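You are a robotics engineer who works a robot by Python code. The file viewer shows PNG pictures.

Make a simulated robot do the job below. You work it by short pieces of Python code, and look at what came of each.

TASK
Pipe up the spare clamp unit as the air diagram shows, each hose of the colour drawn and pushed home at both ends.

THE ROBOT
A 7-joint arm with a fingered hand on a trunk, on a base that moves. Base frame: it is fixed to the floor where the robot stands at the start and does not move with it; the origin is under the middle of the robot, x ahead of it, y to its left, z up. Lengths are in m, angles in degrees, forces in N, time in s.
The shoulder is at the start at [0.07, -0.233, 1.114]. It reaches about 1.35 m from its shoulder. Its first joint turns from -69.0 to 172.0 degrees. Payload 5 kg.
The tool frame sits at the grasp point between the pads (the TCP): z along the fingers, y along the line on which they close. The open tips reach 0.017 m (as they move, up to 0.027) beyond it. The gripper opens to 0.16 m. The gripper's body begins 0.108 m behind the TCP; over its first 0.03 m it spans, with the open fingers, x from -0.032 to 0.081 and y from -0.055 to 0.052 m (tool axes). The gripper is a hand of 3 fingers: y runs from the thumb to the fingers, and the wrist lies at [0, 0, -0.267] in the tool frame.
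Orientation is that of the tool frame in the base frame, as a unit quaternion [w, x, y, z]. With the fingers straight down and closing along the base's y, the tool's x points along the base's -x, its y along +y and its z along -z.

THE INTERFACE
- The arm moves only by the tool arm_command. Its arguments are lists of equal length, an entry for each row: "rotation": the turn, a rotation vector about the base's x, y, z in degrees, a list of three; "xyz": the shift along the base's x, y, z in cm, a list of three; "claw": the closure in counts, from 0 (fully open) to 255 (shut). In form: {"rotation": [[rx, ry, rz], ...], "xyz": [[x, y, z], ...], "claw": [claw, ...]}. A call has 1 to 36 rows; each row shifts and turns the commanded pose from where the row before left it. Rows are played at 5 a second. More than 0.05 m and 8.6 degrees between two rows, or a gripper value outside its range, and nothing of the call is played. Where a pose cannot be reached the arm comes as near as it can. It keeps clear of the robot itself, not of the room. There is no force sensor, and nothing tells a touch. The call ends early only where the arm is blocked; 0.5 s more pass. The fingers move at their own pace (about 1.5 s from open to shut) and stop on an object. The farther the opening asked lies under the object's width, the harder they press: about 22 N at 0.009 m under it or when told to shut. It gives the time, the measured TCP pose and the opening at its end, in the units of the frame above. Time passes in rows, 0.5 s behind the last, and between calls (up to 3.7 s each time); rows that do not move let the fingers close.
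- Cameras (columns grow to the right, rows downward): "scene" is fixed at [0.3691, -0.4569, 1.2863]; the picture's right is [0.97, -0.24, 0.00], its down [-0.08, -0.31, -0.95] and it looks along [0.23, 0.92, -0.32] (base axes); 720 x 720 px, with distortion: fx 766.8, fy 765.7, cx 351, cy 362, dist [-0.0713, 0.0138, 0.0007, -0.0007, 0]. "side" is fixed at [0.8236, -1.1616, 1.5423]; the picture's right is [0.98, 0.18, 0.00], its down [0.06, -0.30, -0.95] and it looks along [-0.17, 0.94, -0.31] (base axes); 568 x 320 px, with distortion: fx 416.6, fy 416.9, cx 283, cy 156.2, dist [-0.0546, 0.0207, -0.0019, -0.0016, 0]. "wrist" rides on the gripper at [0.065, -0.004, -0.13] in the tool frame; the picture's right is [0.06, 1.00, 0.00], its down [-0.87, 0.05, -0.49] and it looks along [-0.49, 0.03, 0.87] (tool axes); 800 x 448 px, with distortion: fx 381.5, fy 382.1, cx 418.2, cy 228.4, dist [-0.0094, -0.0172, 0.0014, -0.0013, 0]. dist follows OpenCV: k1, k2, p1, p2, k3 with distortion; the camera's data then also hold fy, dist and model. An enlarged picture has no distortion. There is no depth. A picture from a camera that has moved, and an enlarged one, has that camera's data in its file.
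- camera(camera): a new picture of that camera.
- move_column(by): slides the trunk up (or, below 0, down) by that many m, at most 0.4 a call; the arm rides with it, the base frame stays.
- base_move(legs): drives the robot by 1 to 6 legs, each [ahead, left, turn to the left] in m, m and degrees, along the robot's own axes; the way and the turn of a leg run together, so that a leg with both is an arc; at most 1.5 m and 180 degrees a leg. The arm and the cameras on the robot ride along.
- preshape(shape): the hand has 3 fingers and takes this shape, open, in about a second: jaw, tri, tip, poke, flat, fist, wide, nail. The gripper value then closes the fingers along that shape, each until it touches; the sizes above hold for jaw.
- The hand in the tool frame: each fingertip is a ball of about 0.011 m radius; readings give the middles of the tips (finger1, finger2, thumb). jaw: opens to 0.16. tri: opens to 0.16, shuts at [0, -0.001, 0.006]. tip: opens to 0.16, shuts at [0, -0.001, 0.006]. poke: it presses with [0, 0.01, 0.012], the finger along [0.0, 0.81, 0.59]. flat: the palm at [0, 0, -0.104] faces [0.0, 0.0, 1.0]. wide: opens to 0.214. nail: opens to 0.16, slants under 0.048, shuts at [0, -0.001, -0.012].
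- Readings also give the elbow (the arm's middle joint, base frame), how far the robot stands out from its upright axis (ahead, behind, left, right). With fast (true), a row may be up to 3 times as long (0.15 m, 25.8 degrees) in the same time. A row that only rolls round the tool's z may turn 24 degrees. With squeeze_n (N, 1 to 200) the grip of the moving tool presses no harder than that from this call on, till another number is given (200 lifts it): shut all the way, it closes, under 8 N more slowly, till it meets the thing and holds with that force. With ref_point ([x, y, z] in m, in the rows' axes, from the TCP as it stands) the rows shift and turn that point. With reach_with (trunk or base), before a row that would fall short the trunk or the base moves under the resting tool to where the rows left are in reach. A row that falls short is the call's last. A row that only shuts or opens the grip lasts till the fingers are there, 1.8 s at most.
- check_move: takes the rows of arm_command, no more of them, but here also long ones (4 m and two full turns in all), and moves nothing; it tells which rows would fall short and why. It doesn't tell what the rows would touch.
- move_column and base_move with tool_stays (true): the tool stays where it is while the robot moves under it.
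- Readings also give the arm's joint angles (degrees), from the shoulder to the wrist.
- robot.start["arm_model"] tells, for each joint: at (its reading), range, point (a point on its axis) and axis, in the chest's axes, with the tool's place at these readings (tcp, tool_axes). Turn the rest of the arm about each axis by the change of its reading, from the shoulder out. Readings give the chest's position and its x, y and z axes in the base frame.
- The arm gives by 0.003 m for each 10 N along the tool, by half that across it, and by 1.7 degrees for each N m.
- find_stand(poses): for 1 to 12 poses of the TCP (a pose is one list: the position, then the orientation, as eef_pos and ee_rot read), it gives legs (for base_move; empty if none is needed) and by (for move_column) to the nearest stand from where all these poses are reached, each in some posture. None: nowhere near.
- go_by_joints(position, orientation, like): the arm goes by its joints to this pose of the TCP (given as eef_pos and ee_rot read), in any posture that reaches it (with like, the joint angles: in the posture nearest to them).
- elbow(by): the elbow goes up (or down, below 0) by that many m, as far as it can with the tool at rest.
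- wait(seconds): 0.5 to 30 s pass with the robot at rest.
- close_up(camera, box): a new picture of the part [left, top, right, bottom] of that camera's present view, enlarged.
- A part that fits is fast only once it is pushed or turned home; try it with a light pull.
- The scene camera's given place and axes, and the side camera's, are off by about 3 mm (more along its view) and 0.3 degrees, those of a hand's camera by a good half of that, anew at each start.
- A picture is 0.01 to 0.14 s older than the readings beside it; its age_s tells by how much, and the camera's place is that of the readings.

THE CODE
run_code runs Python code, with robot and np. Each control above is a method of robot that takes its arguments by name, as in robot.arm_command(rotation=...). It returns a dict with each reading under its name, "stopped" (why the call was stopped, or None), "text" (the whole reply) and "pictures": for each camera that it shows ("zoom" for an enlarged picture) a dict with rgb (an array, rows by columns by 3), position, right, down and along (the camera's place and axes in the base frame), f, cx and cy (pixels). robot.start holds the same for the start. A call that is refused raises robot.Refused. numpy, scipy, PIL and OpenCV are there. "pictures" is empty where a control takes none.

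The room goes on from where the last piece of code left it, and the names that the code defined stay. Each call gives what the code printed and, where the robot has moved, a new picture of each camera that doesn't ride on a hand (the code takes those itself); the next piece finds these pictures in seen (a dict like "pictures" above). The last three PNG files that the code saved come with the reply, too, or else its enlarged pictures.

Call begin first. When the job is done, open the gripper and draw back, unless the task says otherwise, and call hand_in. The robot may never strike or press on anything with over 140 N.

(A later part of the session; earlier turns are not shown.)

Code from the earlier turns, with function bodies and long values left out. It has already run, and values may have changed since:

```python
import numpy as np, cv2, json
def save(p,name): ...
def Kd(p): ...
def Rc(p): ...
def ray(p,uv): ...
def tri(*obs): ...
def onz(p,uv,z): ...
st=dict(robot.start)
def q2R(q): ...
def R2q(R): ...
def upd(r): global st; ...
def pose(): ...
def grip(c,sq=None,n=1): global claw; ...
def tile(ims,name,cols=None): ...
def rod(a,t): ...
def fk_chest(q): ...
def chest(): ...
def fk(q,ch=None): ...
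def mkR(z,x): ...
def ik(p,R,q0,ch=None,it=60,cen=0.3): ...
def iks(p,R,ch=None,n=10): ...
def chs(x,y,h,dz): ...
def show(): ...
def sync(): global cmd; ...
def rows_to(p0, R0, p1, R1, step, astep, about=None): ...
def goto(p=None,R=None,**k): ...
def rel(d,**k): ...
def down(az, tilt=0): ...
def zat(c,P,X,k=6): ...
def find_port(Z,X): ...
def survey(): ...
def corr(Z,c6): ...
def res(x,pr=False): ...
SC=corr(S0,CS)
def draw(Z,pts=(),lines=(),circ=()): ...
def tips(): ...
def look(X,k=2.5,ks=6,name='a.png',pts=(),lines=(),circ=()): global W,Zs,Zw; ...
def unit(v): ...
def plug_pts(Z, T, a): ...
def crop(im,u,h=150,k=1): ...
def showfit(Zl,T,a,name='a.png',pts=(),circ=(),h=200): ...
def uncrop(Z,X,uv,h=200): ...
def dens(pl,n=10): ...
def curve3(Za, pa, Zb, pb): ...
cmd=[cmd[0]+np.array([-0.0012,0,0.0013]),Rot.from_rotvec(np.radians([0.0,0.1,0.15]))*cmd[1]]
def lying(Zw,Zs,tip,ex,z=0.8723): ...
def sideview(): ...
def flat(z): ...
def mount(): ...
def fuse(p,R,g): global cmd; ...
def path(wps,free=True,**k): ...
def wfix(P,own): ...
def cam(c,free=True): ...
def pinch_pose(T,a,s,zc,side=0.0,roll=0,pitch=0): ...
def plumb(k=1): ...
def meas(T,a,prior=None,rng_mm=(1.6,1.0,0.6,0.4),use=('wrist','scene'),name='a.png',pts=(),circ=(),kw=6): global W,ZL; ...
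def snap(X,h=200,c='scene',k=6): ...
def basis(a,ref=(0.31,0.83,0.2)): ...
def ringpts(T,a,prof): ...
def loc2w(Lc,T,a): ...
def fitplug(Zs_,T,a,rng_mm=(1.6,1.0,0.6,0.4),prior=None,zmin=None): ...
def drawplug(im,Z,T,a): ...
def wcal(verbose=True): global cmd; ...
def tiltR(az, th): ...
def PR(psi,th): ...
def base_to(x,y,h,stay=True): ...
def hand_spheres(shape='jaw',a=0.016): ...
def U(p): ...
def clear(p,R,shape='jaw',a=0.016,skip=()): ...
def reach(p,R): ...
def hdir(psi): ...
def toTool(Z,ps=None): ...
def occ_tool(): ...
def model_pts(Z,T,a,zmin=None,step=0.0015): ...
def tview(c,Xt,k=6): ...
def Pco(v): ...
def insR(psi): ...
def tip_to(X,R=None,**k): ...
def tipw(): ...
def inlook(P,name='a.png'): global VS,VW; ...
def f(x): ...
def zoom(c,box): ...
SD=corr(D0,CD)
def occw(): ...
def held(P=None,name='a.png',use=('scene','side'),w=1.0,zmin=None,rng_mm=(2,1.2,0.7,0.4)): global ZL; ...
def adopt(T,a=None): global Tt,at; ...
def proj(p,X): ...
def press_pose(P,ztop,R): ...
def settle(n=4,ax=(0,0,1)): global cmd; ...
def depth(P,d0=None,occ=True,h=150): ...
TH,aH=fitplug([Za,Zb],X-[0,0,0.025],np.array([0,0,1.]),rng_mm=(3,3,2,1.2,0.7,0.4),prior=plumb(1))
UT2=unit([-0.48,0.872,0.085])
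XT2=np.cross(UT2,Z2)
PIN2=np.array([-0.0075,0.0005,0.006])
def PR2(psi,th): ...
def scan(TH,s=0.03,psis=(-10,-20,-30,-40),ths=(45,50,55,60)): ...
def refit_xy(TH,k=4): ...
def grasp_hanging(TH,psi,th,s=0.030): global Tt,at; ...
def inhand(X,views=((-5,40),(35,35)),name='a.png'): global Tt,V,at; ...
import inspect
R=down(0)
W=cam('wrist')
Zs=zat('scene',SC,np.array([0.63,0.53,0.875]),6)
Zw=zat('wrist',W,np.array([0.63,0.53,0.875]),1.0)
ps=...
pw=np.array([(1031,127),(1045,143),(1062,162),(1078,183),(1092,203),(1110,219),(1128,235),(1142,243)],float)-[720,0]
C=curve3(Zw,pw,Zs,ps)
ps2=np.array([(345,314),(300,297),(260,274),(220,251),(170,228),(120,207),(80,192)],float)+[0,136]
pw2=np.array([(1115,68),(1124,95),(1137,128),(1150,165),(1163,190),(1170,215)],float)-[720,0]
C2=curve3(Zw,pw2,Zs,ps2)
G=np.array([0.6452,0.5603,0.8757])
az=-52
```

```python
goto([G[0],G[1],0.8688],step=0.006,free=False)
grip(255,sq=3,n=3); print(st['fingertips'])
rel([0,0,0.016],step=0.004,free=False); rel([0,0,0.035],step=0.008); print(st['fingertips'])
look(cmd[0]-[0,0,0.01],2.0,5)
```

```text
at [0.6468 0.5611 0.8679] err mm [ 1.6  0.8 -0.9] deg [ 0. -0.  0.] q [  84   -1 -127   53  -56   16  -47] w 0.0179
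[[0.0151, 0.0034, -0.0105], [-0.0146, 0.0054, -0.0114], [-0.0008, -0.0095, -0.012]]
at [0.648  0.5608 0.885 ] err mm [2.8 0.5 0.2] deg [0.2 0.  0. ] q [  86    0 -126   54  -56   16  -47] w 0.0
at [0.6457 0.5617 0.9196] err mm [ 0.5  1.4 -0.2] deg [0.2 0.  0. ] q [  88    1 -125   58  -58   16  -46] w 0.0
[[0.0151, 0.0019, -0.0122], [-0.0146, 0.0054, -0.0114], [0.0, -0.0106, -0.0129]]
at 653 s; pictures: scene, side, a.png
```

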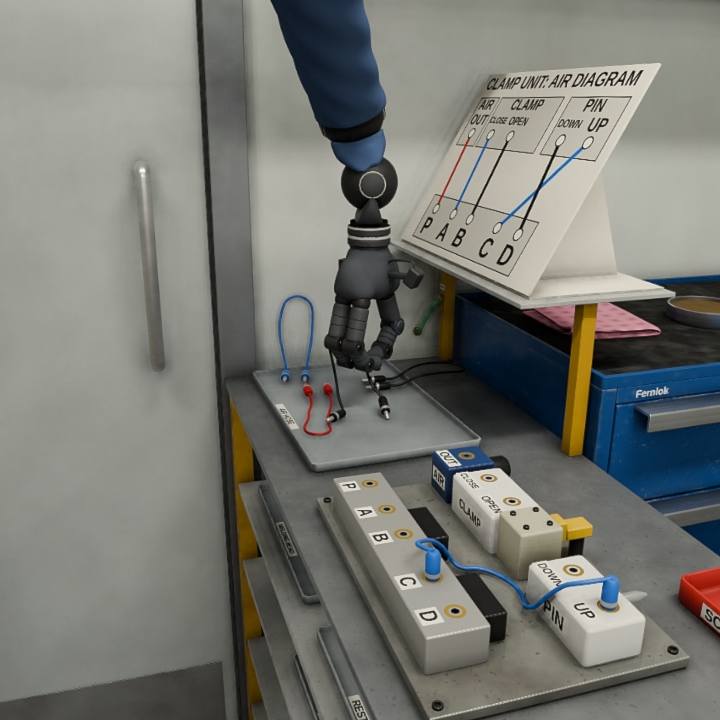

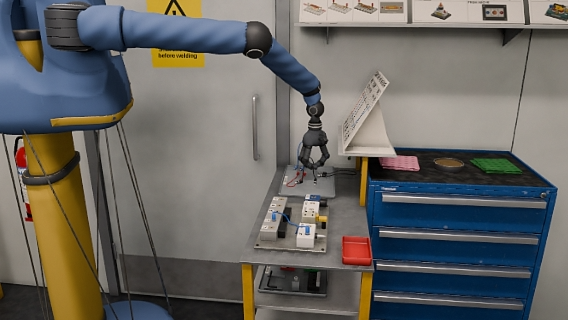

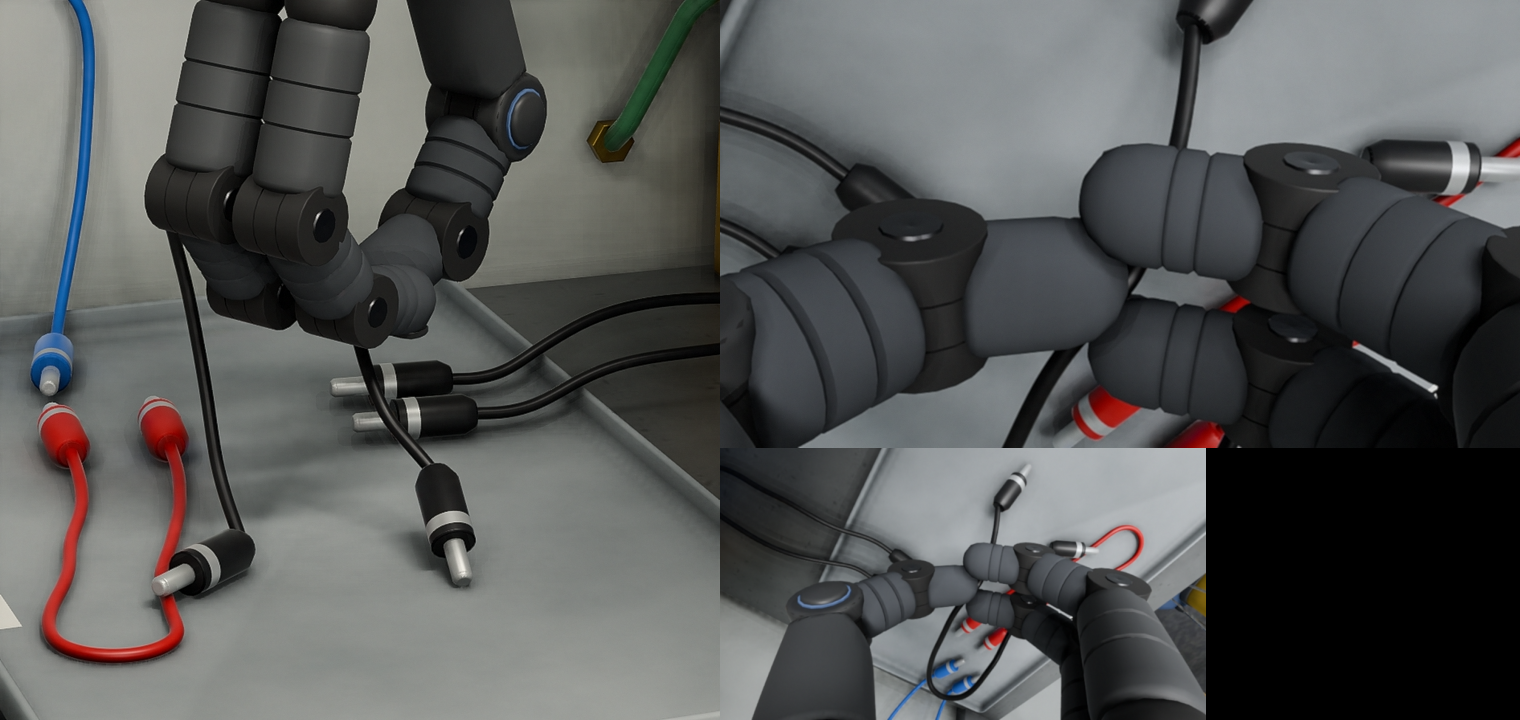

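```python
goto([0.63,0.54,1.00],step=0.01)
goto([0.60,0.50,1.16],step=0.015); upd(robot.wait(seconds=1))
print(st['fingertips'])
look(cmd[0]-[0,0,0.1],1.0,2.5)
```

```text
at [0.6317 0.5407 1.0004] err mm [1.7 0.7 0.4] deg [ 0.  -0.1  0. ] q [  95    6 -123   69  -61   15  -42] w 0.0
STOPPED stopped in row 12: the arm was blocked; the commanded pose is now the measured one
time: 658.4
eef_pos: [0.6064, 0.4933, 1.1407]
ee_rot: [-0.002, 0.896, -0.444, 0.0]
gripper_width: 0.0
shape: nail
fingertips: [[0.0151, 0.0019, -0.0122], [-0.0146, 0.0054, -0.0114], [0.0, -0.0106, -0.0129]]
joint angles: [105.2, 12.2, -118.3, 82.8, -66.9, 17.3, -36.9]
elbow: [0.4825, 0.1078, 1.6478]
joints allow a turn about the tool's z of: [210.0, -150.0]
trunk travel left (down, up): [-0.908, 0.032]
robot x, y, heading: [-0.196, 0.199, 20.0]
stands out: [0.936, 0.28, 0.28, 0.423]
chest position: [-0.1887, 0.1927, 1.5199]
chest axes: [[0.9401, 0.3408, -0.0043], [-0.3407, 0.9401, 0.0054], [0.0059, -0.0037, 1.0]]
stopped in row 12: the arm was blocked; the commanded pose is now the measured one
Traceback (most recent call last):
  File "code111", line 2, in <module>
    goto([0.60,0.50,1.16],step=0.015); upd(robot.wait(seconds=1))
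    ~~~~^^^^^^^^^^^^^^^^^^^^^^^^^^^^^
  File "code11", line 32, in goto
    def goto(p=None,R=None,**k): return path([(p,R)],**k)
                                        ~~~~^^^^^^^^^^^^^
  File "code35", line 13, in path
    r=_path(wps,**k)
  File "code12", line 17, in path
    if r.get('stopped'): print(r['text']); sync(); raise RuntimeError('stopped')
                                                   ^^^^^^^^^^^^^^^^^^^^^^^^^^^^^
RuntimeError: stopped
at 658 s; pictures: scene, side
```

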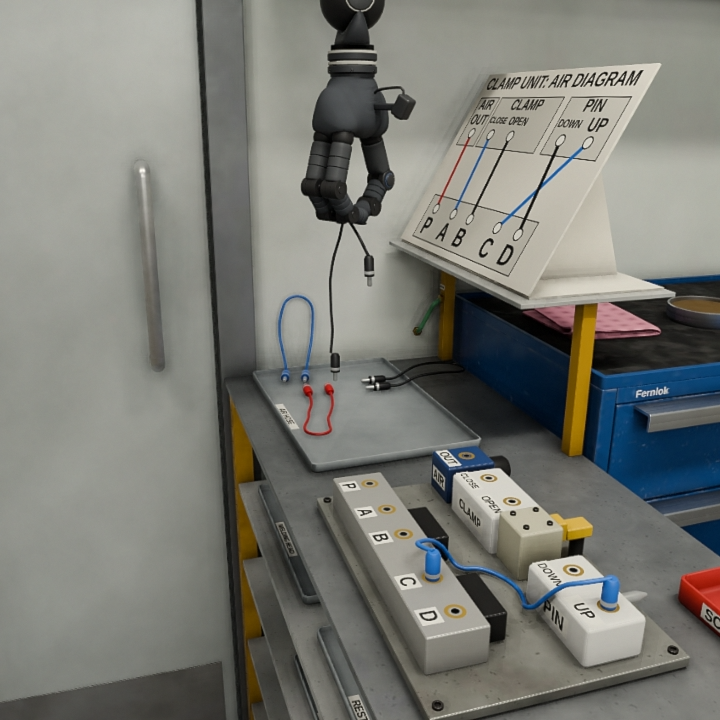

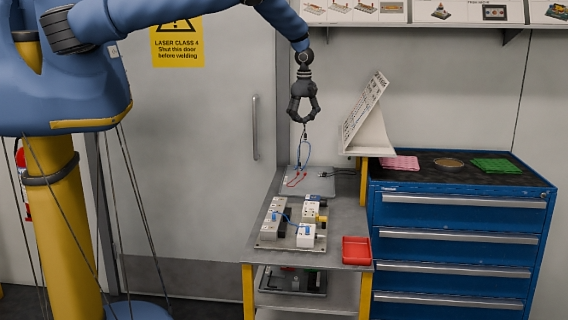

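```python
Z=zoom('side',[230,0,400,96]); Z2=zoom('side',[280,0,568,162])
save(np.vstack([Z['rgb'],Z2['rgb']]),'a.png')
Z0=robot.start['pictures']['side']; save(cv2.resize(Z0['rgb'][:162,230:568],None,fx=3,fy=3,interpolation=cv2.INTER_CUBIC),'b.png')
print(st['elbow'],cmd[0])
```

```text
[0.4825, 0.1078, 1.6478] [0.6064 0.4933 1.1407]
at 661 s; pictures: a.png, b.png
```

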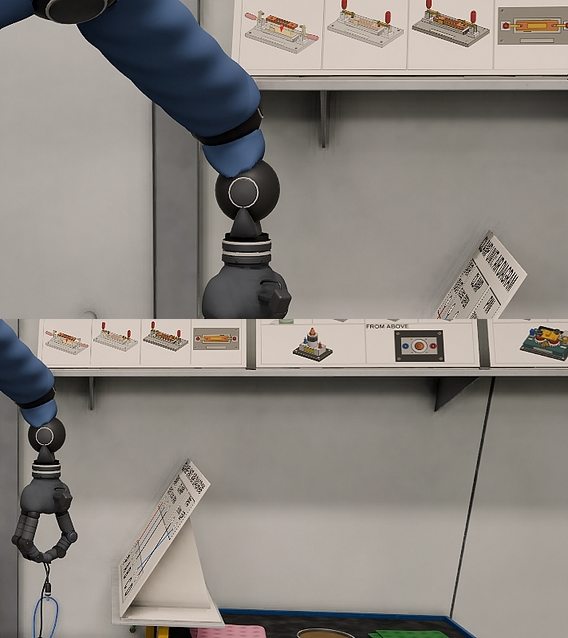

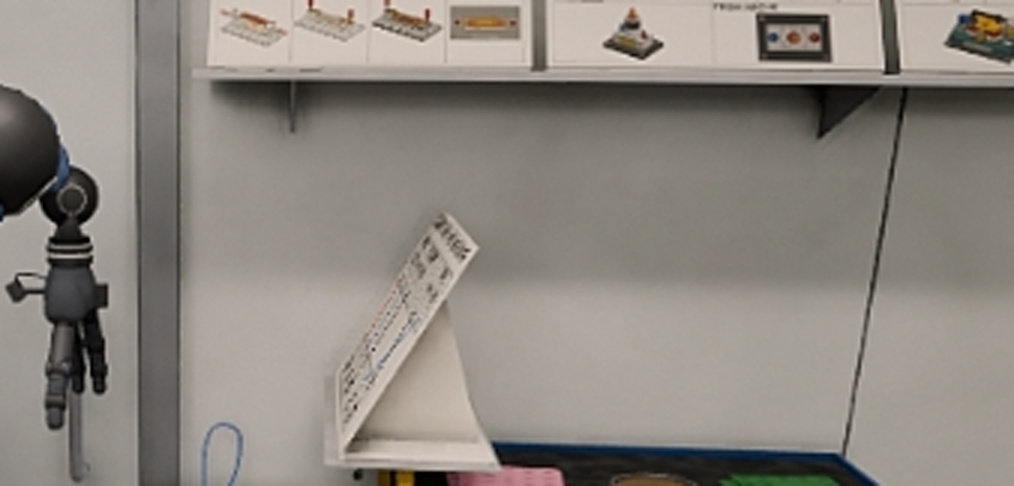

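```python
def ony(Z,uv,y):
    o,v=ray(Z,uv); return o+v*(y-o[1])/v[1]
def onx(Z,uv,x):
    o,v=ray(Z,uv); return o+v*(x-o[0])/v[0]
b=ony(Z2,(436,412-320),0.745); print('bracket wall foot',b)
print('bracket front',onx(Z2,(478,377-320),b[0]))
for y in (0.4,0.45,0.5,0.55,0.6): print(y,'front-left corner', ony(SD,(294,24),y))
print(st['joint angles'])
```

```text
bracket wall foot [1.4105 0.745  1.4442]
bracket front [1.4105 0.5404 1.5183]
0.4 front-left corner [0.5785 0.4    1.5281]
0.45 front-left corner [0.5707 0.45   1.5277]
0.5 front-left corner [0.5628 0.5    1.5273]
0.55 front-left corner [0.555  0.55   1.5269]
0.6 front-left corner [0.5471 0.6    1.5265]
[105.2, 12.2, -118.3, 82.8, -66.9, 17.3, -36.9]
at 661 s; pictures: none, as the robot has not moved
```

```python
goto([0.58,0.42,1.135],step=0.012)
path([([0.44,0.36,1.135],down(-20)),([0.41,0.21,1.135],down(0))],step=0.015,astep=4)
upd(robot.wait(seconds=1)); settle(1)
look(cmd[0]-[0,0,0.12],1.0,2.2)
```

```text
at [0.5799 0.4224 1.1324] err mm [-0.1  2.4 -2.6] deg [-0.2  0.2  0.3] q [ 106   20 -118   94  -66   13  -35] w 0.0
at [0.4092 0.2109 1.1335] err mm [-0.8  0.9 -1.5] deg [-0.1 -0.2 -0. ] q [ 115   39 -126  130  -63    2  -74] w 0.0
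settle [-1.3  0.7 -1.5] sd [0.5 0.3 0.4]
at 669 s; pictures: scene, side, a.png
```

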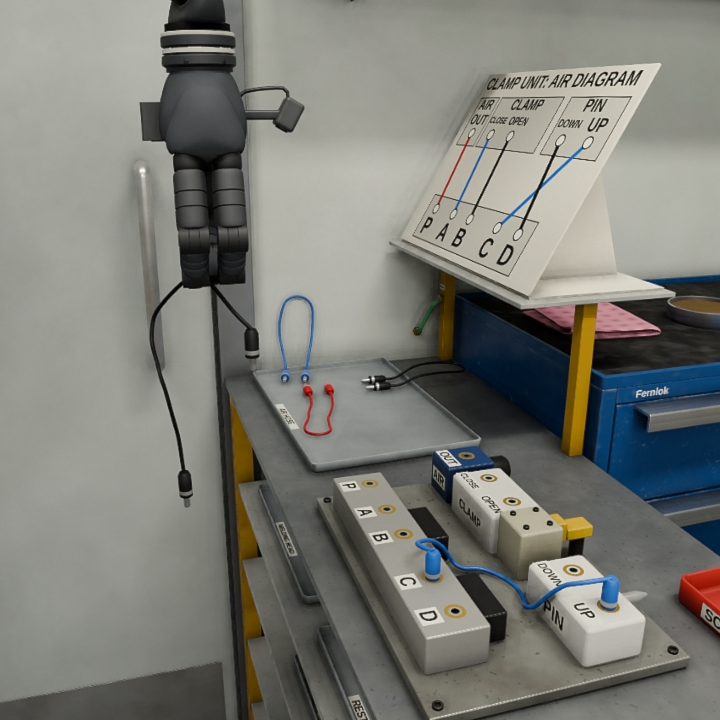

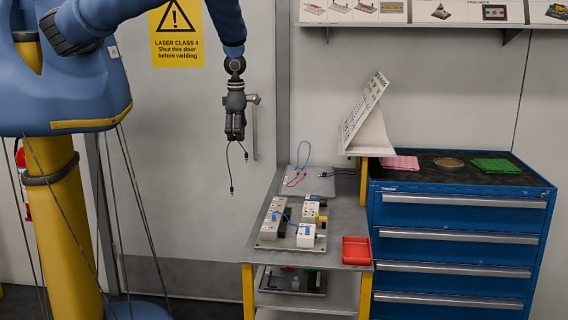

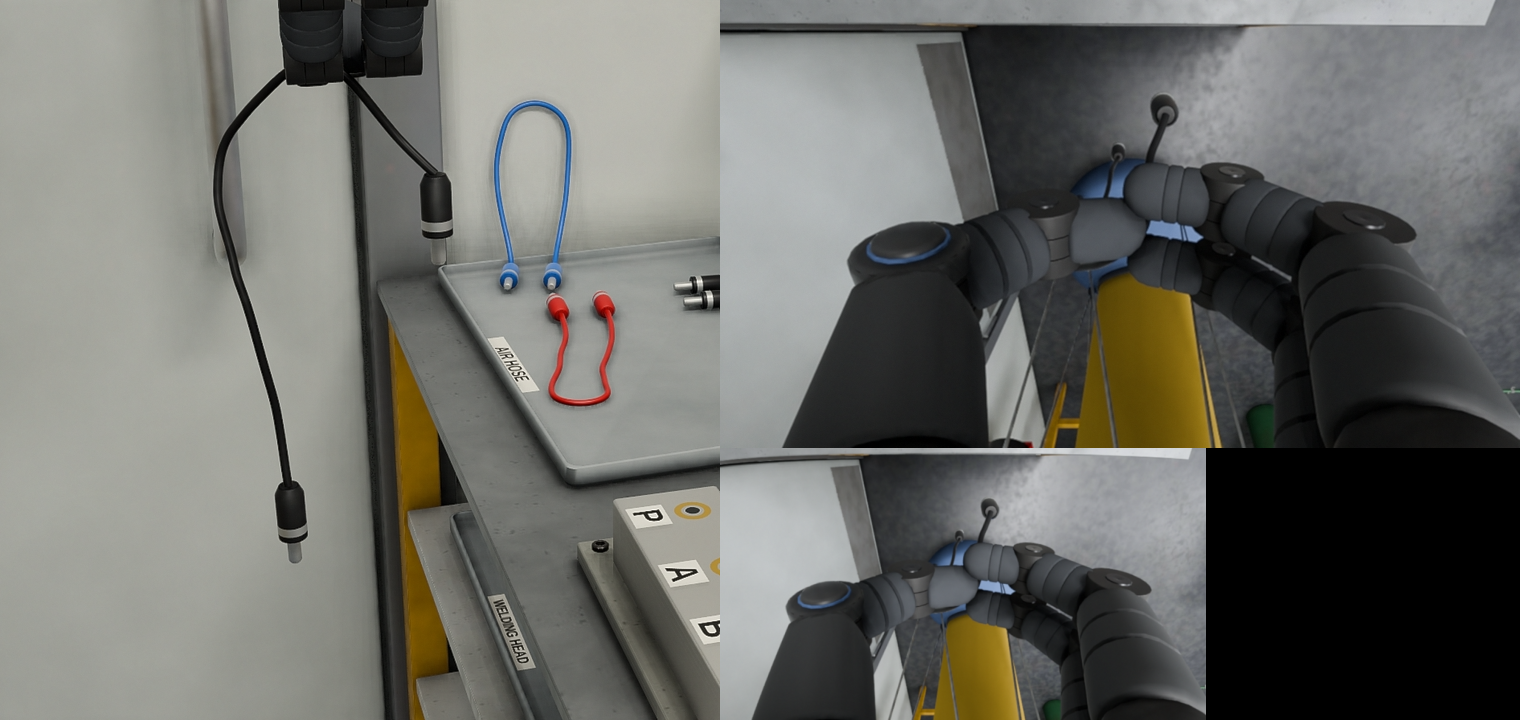

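```python
path([([0.44,0.21,1.04],None),([0.50,0.21,1.015],None),([0.585,0.21,1.008],None)],step=0.01)
upd(robot.wait(seconds=1))
look(np.array([0.56,0.21,0.90]),1.0,2.2)
```

```text
at [0.5862 0.2101 1.0085] err mm [1.2 0.1 0.5] deg [-0.   0.2 -0. ] q [  99   39 -123  103  -62    0  -98] w 0.0
at 676 s; pictures: scene, side, a.png
```

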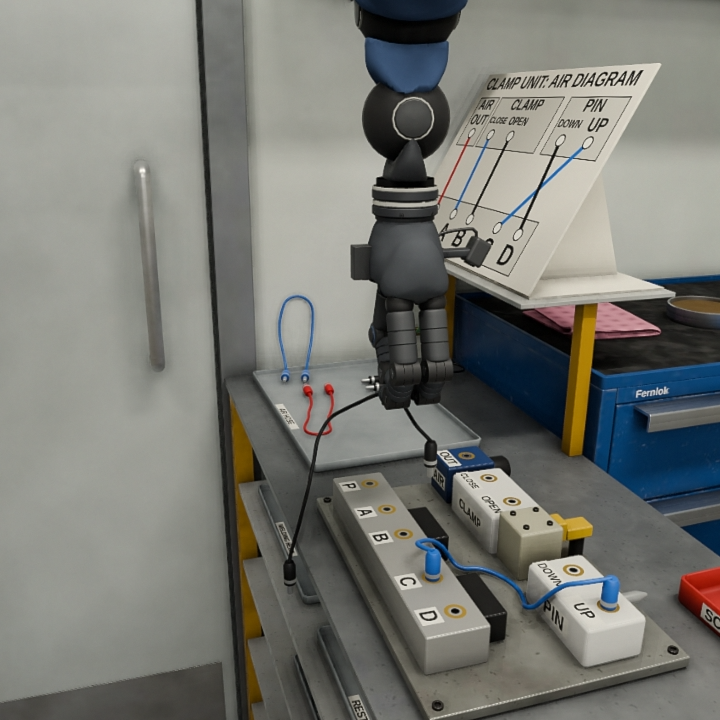

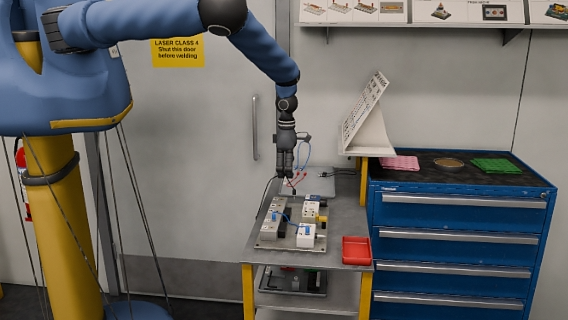

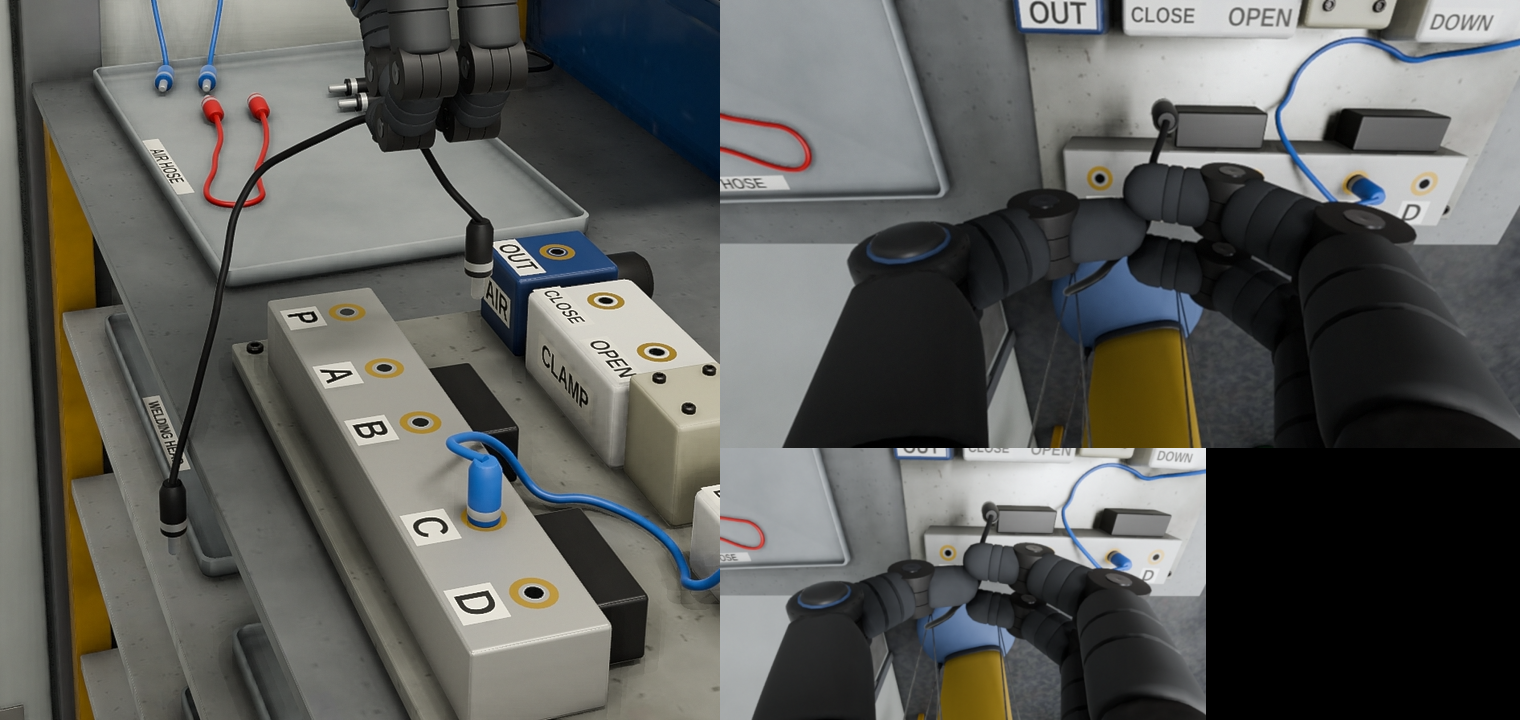

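```python
path([([0.592,0.215,0.96],None),([0.605,0.22,0.925],None)],step=0.007)
upd(robot.wait(seconds=1))
look(np.array([0.56,0.21,0.86]),1.0,2.2)
```

```text
at [0.6056 0.2208 0.9241] err mm [ 0.6  0.8 -0.9] deg [-0.1  0.1  0. ] q [  93   36 -124   96  -58   -1 -101] w 0.0
at 681 s; pictures: scene, side, a.png
```

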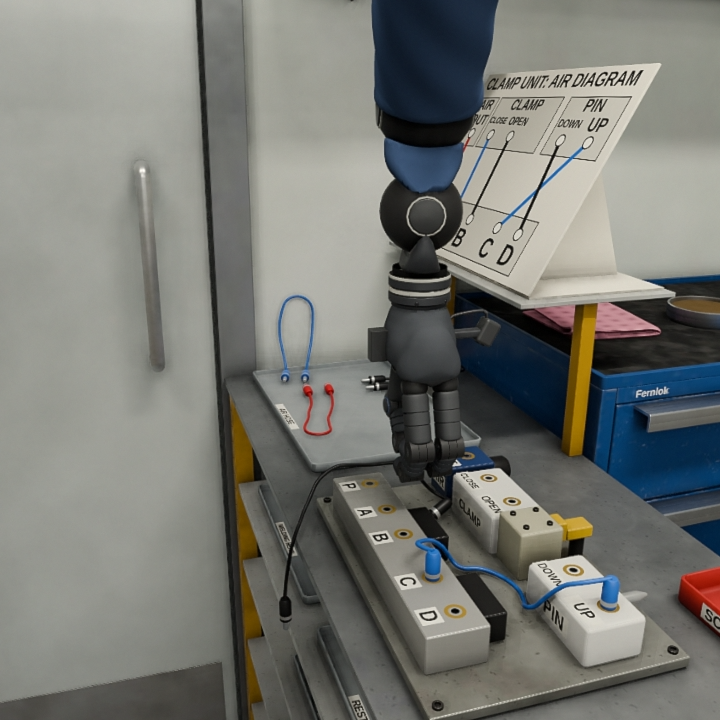

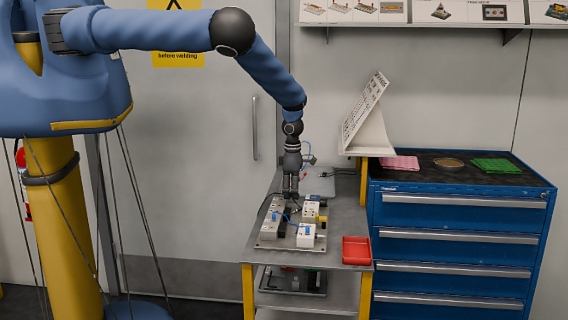

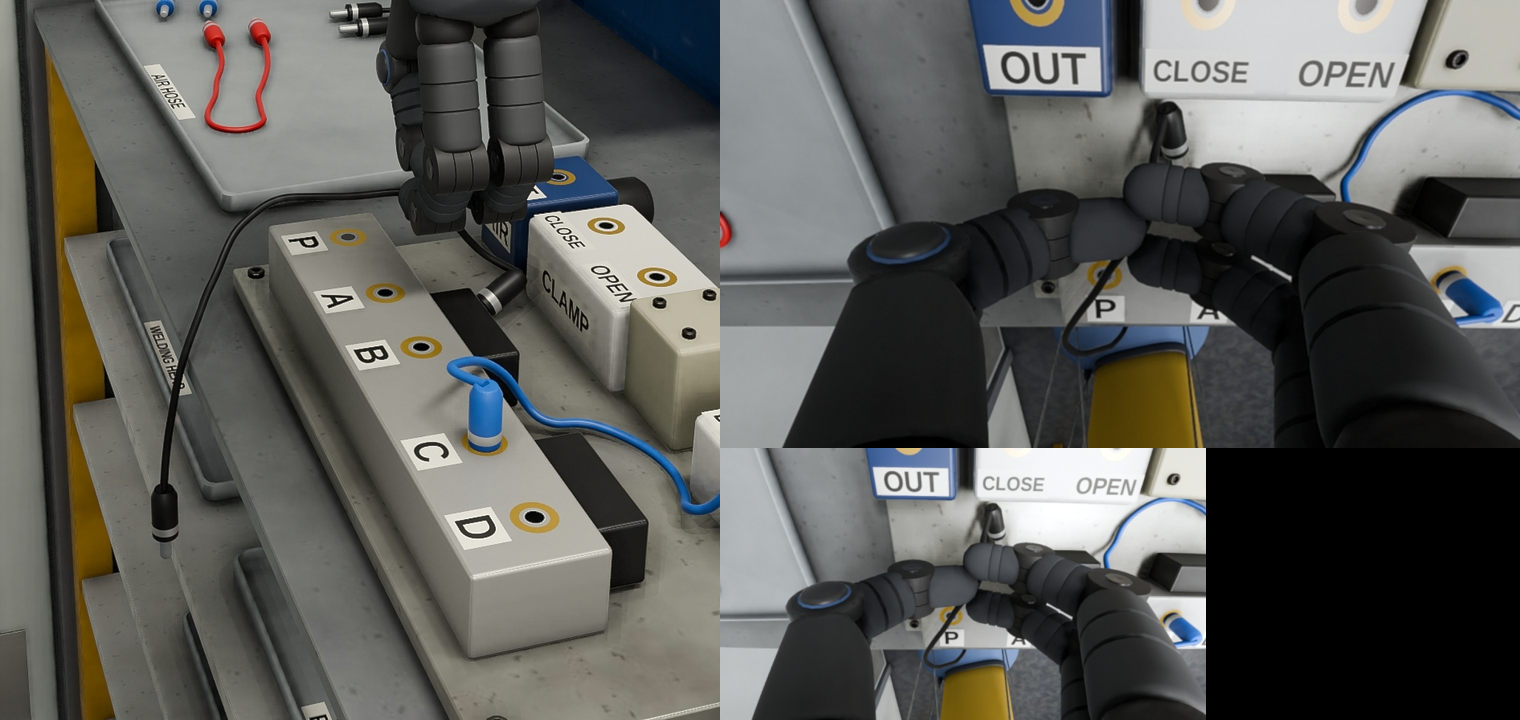

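```python
goto([0.607,0.198,0.919],step=0.005)
for c in (248,242,235,225): grip(c)
upd(robot.wait(seconds=0.5))
rel([0,0,0.03],step=0.005); rel([0,0,0.06],step=0.012)
upd(robot.wait(seconds=1))
look(np.array([0.56,0.21,0.86]),1.0,2.2)
```

```text
at [0.6056 0.1973 0.9191] err mm [-1.4 -0.7  0.1] deg [ 0.   0.  -0.1] q [  93   38 -125   96  -57   -2 -102] w 0.0
at [0.609  0.1979 0.9511] err mm [2.5 0.1 2.1] deg [0.  0.  0.1] q [  95   38 -124   98  -59   -1 -102] w 0.0186
at [0.6073 0.1984 1.01  ] err mm [-0.1  0.6  0.2] deg [0. 0. 0.] q [ 100   40 -123  101  -63    2 -100] w 0.0186
at 690 s; pictures: scene, side, a.png
```

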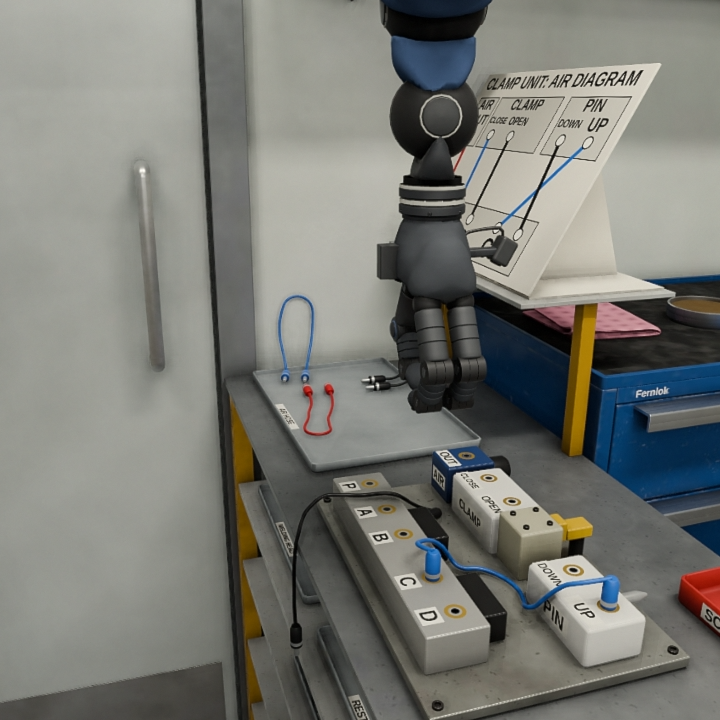

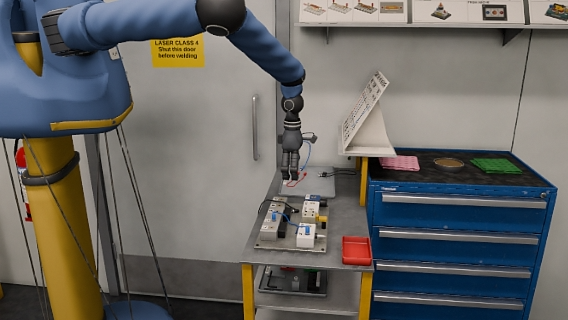

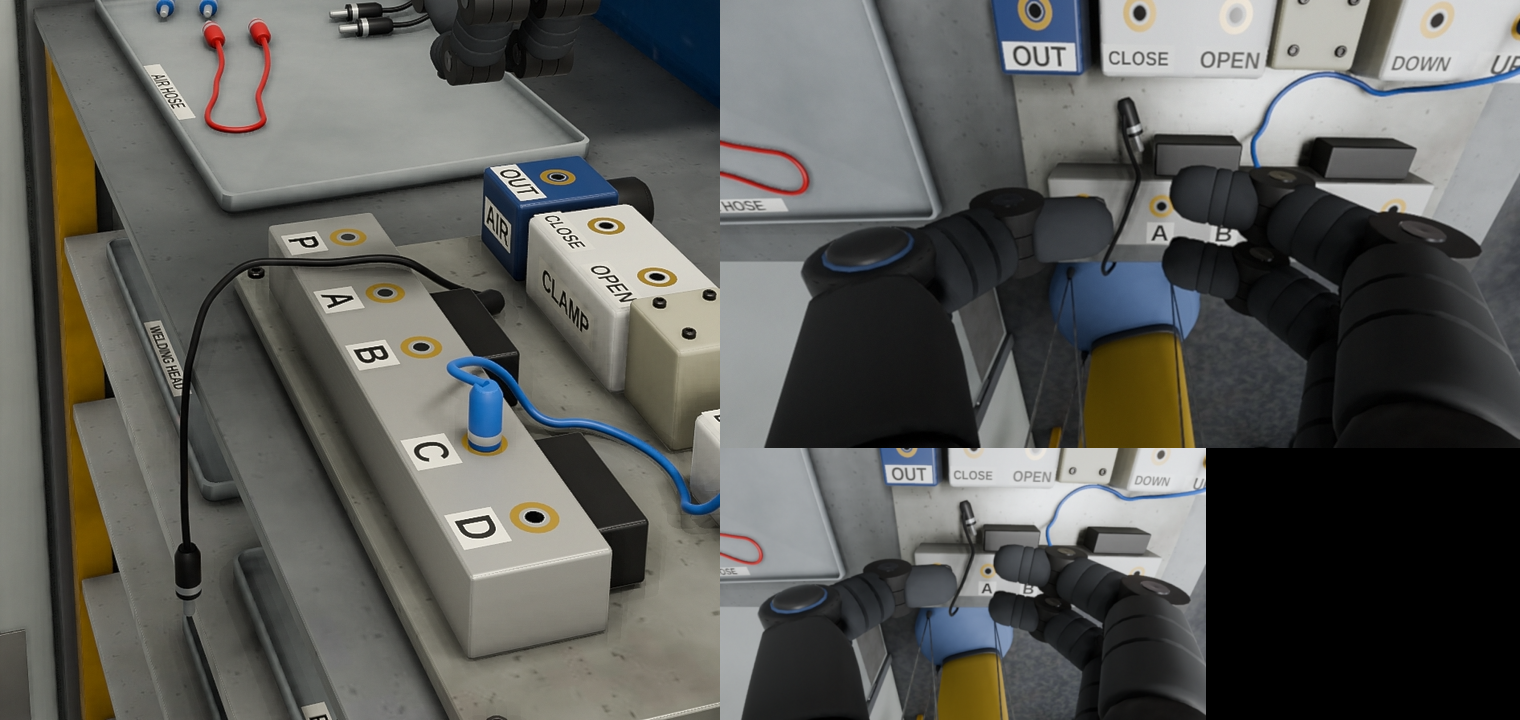

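```python
upd(robot.preshape(shape='jaw')); grip(203)
goto([0.50,0.20,1.02],step=0.02)
base_to(-0.34,0.07,20)
Zs=zat('scene',SC,np.array([0.472,0.19,0.75]),6)
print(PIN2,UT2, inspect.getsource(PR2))
R=PR2(-30,48)
goto([0.40,0.22,0.98],R,step=0.02,astep=5)
TH=np.array([0.472,0.19,0.73])
goto(TH+[0,0,0.03]-R.apply(PIN2)-0.075*hdir(-30),R,step=0.02); settle(2)
look(TH+[0,0,0.02],2.5,6,pts=[TH])
```

```text
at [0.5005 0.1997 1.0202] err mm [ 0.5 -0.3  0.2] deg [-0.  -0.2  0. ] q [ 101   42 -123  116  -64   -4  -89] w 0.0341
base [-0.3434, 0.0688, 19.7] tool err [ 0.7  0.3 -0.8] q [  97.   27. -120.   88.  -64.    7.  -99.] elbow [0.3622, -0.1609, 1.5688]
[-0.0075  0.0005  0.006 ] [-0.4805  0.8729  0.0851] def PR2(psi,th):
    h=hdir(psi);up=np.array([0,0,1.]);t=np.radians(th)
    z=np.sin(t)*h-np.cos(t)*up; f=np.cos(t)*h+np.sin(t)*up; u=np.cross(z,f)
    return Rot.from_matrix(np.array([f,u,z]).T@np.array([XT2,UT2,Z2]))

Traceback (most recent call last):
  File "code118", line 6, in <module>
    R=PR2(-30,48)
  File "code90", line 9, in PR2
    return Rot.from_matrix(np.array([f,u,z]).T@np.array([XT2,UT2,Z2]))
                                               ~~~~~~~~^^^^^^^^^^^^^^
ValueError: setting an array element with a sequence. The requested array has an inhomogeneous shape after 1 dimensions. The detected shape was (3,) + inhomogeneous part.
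at 700 s; pictures: scene, side, 1241_zoom.png
```

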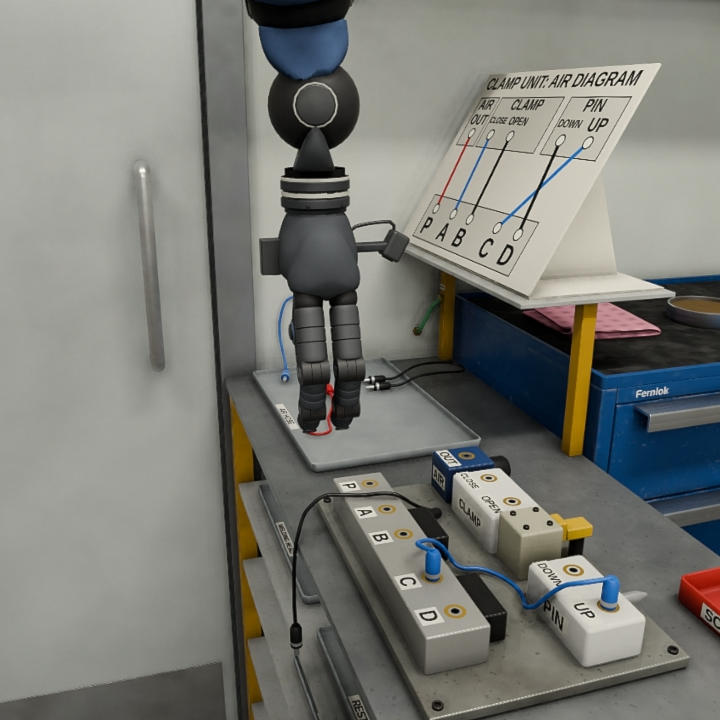

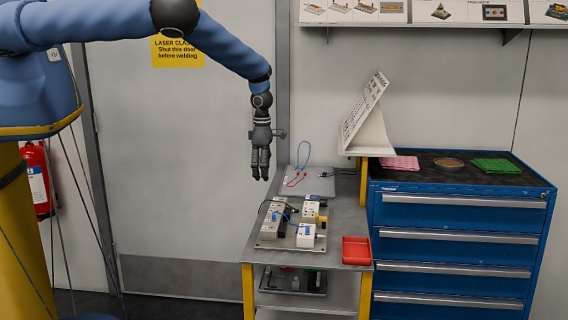

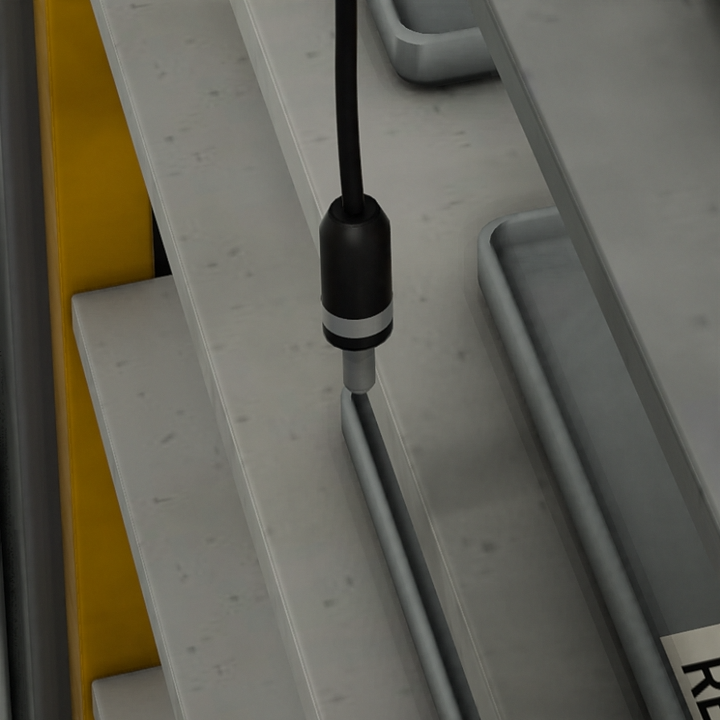

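```python
Z2=np.cross(XT2,UT2); print(Z2, np.linalg.norm(Z2))
import types,dis
used=set()
def names(co):
    for i in dis.get_instructions(co):
        if i.opname=='LOAD_GLOBAL': used.add(i.argval)
    for c in co.co_consts:
        if isinstance(c,types.CodeType): names(c)
for n,f in list(globals().items()):
    if isinstance(f,types.FunctionType) and f.__code__.co_filename.startswith('code'): names(f.__code__)
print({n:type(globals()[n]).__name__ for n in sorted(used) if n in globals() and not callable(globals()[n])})
print(PR2(-38,48).inv().apply([0,0,1.]))
```

```text
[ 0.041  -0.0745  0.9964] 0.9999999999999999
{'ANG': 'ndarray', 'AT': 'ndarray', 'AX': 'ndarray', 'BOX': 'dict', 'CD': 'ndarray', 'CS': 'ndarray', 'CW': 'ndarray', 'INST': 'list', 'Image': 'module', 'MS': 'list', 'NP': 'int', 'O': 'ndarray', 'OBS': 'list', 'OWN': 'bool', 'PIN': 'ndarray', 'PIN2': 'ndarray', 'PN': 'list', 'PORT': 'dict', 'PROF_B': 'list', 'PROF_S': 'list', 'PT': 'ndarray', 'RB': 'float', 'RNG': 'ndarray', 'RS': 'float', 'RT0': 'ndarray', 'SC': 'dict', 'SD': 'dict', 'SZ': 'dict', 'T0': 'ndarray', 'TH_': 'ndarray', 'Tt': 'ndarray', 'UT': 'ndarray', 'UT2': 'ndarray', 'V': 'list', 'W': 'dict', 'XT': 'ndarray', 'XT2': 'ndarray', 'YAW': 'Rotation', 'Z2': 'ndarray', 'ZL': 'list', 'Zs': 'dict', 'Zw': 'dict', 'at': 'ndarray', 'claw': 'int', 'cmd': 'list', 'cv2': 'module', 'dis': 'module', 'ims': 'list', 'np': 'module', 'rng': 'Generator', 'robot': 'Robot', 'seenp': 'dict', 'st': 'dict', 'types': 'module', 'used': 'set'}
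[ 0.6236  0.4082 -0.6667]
at 700 s; pictures: none, as the robot has not moved
```

```python
Zs0=zat('scene',SC,np.array([0.472,0.19,0.75]),6)
R=PR2(-30,48)
goto([0.40,0.22,0.98],R,step=0.02,astep=5)
TH=ony(Zs0,(359,388),0.19); print(TH)
goto(TH+[0,0,0.03]-R.apply(PIN2)-0.075*hdir(-30),R,step=0.02); settle(2)
look(TH+[0,0,0.02],2.5,6,pts=[TH])
```

```text
at [0.4009 0.2194 0.9781] err mm [ 0.9 -0.6 -1.9] deg [ 0.2  0.1 -0.1] q [  98   -8 -144   98  -81  -14  -49] w 0.0341
[0.4718 0.19   0.7429]
at [0.4088 0.2307 0.7821] err mm [-0.3 -0.7  0.8] deg [-0.3 -0.3  0. ] q [  79  -10 -147   75  -78  -22  -57] w 0.0341
settle [ 0.1  0.7 -0. ] sd [0.4 0.8 0.4]
at 705 s; pictures: scene, side, a.png
```

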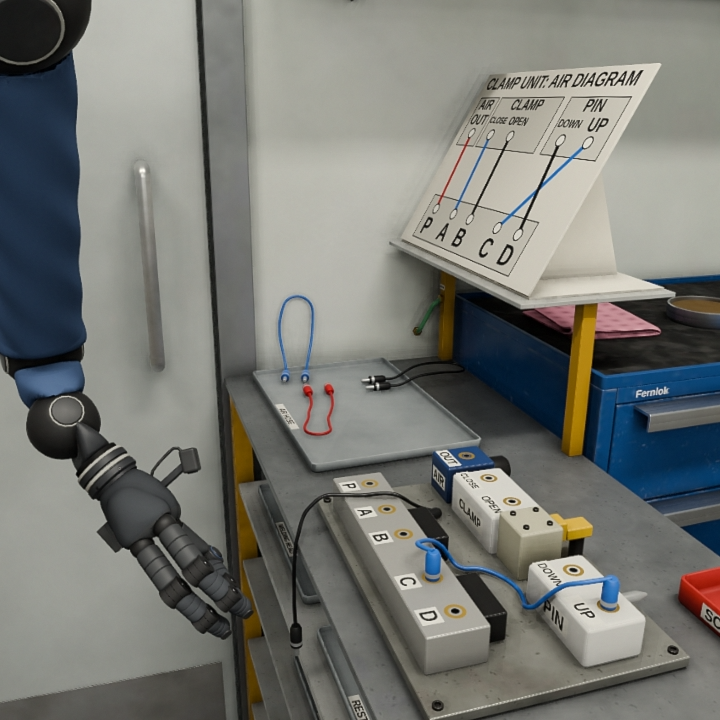

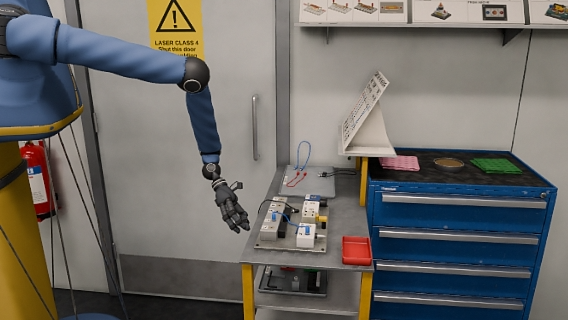

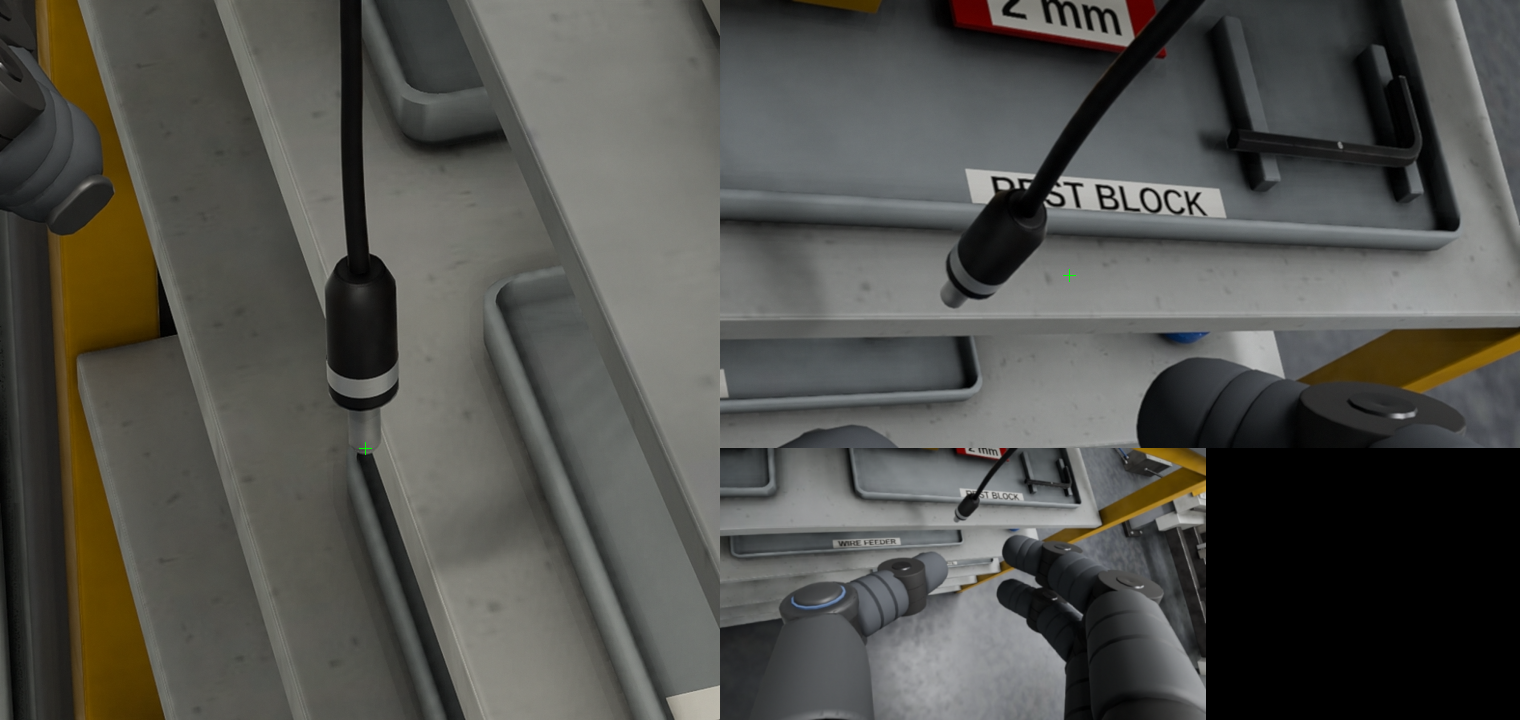

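```python
TH,e=tri((Zs,(365,449)),(Zw,(950-720,300))); print(TH,e)
TH,a=meas(TH,np.array([0,0,1.]),prior=plumb(),kw=4)
scan(TH)
```

```text
[0.4742 0.2109 0.7246] [0.001 0.001]
tip [0.4748 0.2099 0.7265] axis [-0.0018 -0.0095  1.    ]
-10 ['45:rail 3 ok', '50:rail 6 ok', '55:rail 9 ok', '60:rail 12 ok']
-20 ['45:rail 7 ok', '50:rail 10 ok', '55:rail 13 ok', '60:rail 15 ok']
-30 ['45:rail 11 ok', '50:rail 14 ok', '55:rail 16 ok', '60:rail 18 ok']
-40 ['45:rail 16 ok', '50:top 15 ok', '55:top 15 ok', '60:top 18 NO']
at 705 s; pictures: scene, side, a.png
```

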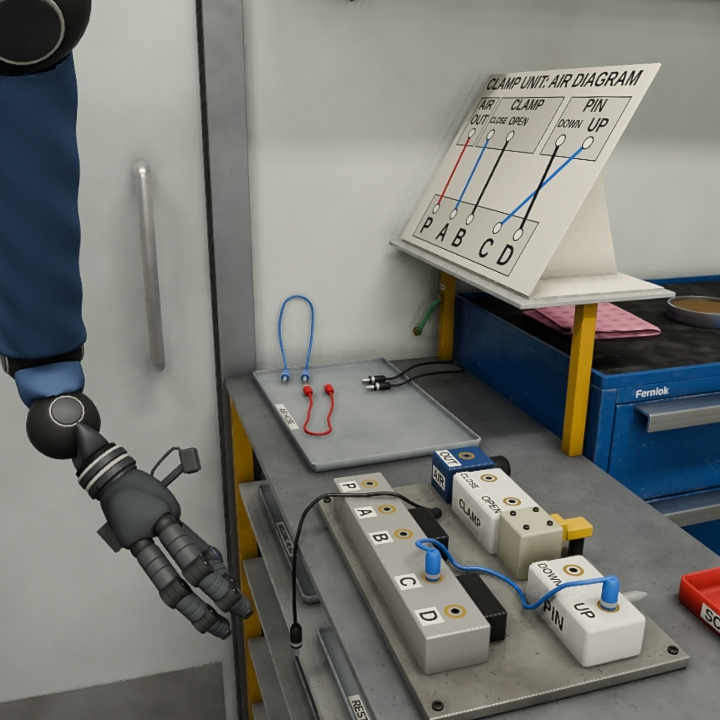

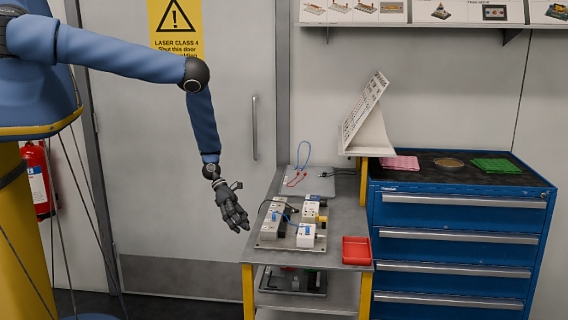

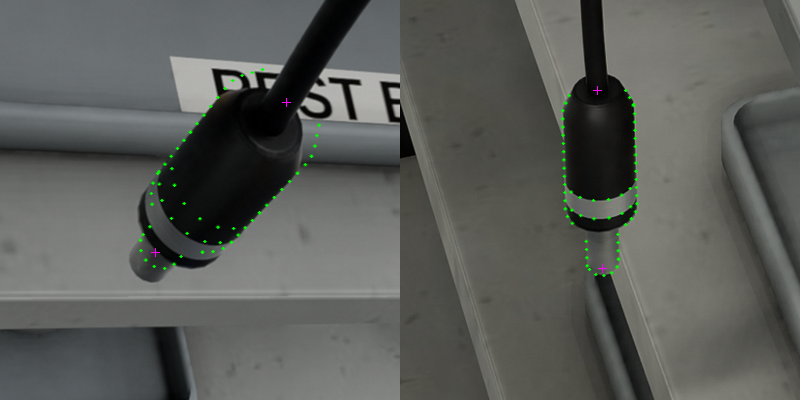

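```python
upd(robot.wait(seconds=1)); settle(3)
TH,a=meas(np.array([0.4735,0.2115,0.7245]),np.array([0,0,1.]),prior=plumb(),kw=4,rng_mm=(3,2,1.2,0.7,0.4))
```

```text
settle [0.2 0.  0.1] sd [0.6 0.5 0.3]
tip [0.4748 0.2101 0.7263] axis [-0.0014 -0.01    0.9999]
at 707 s; pictures: scene, side, a.png
```

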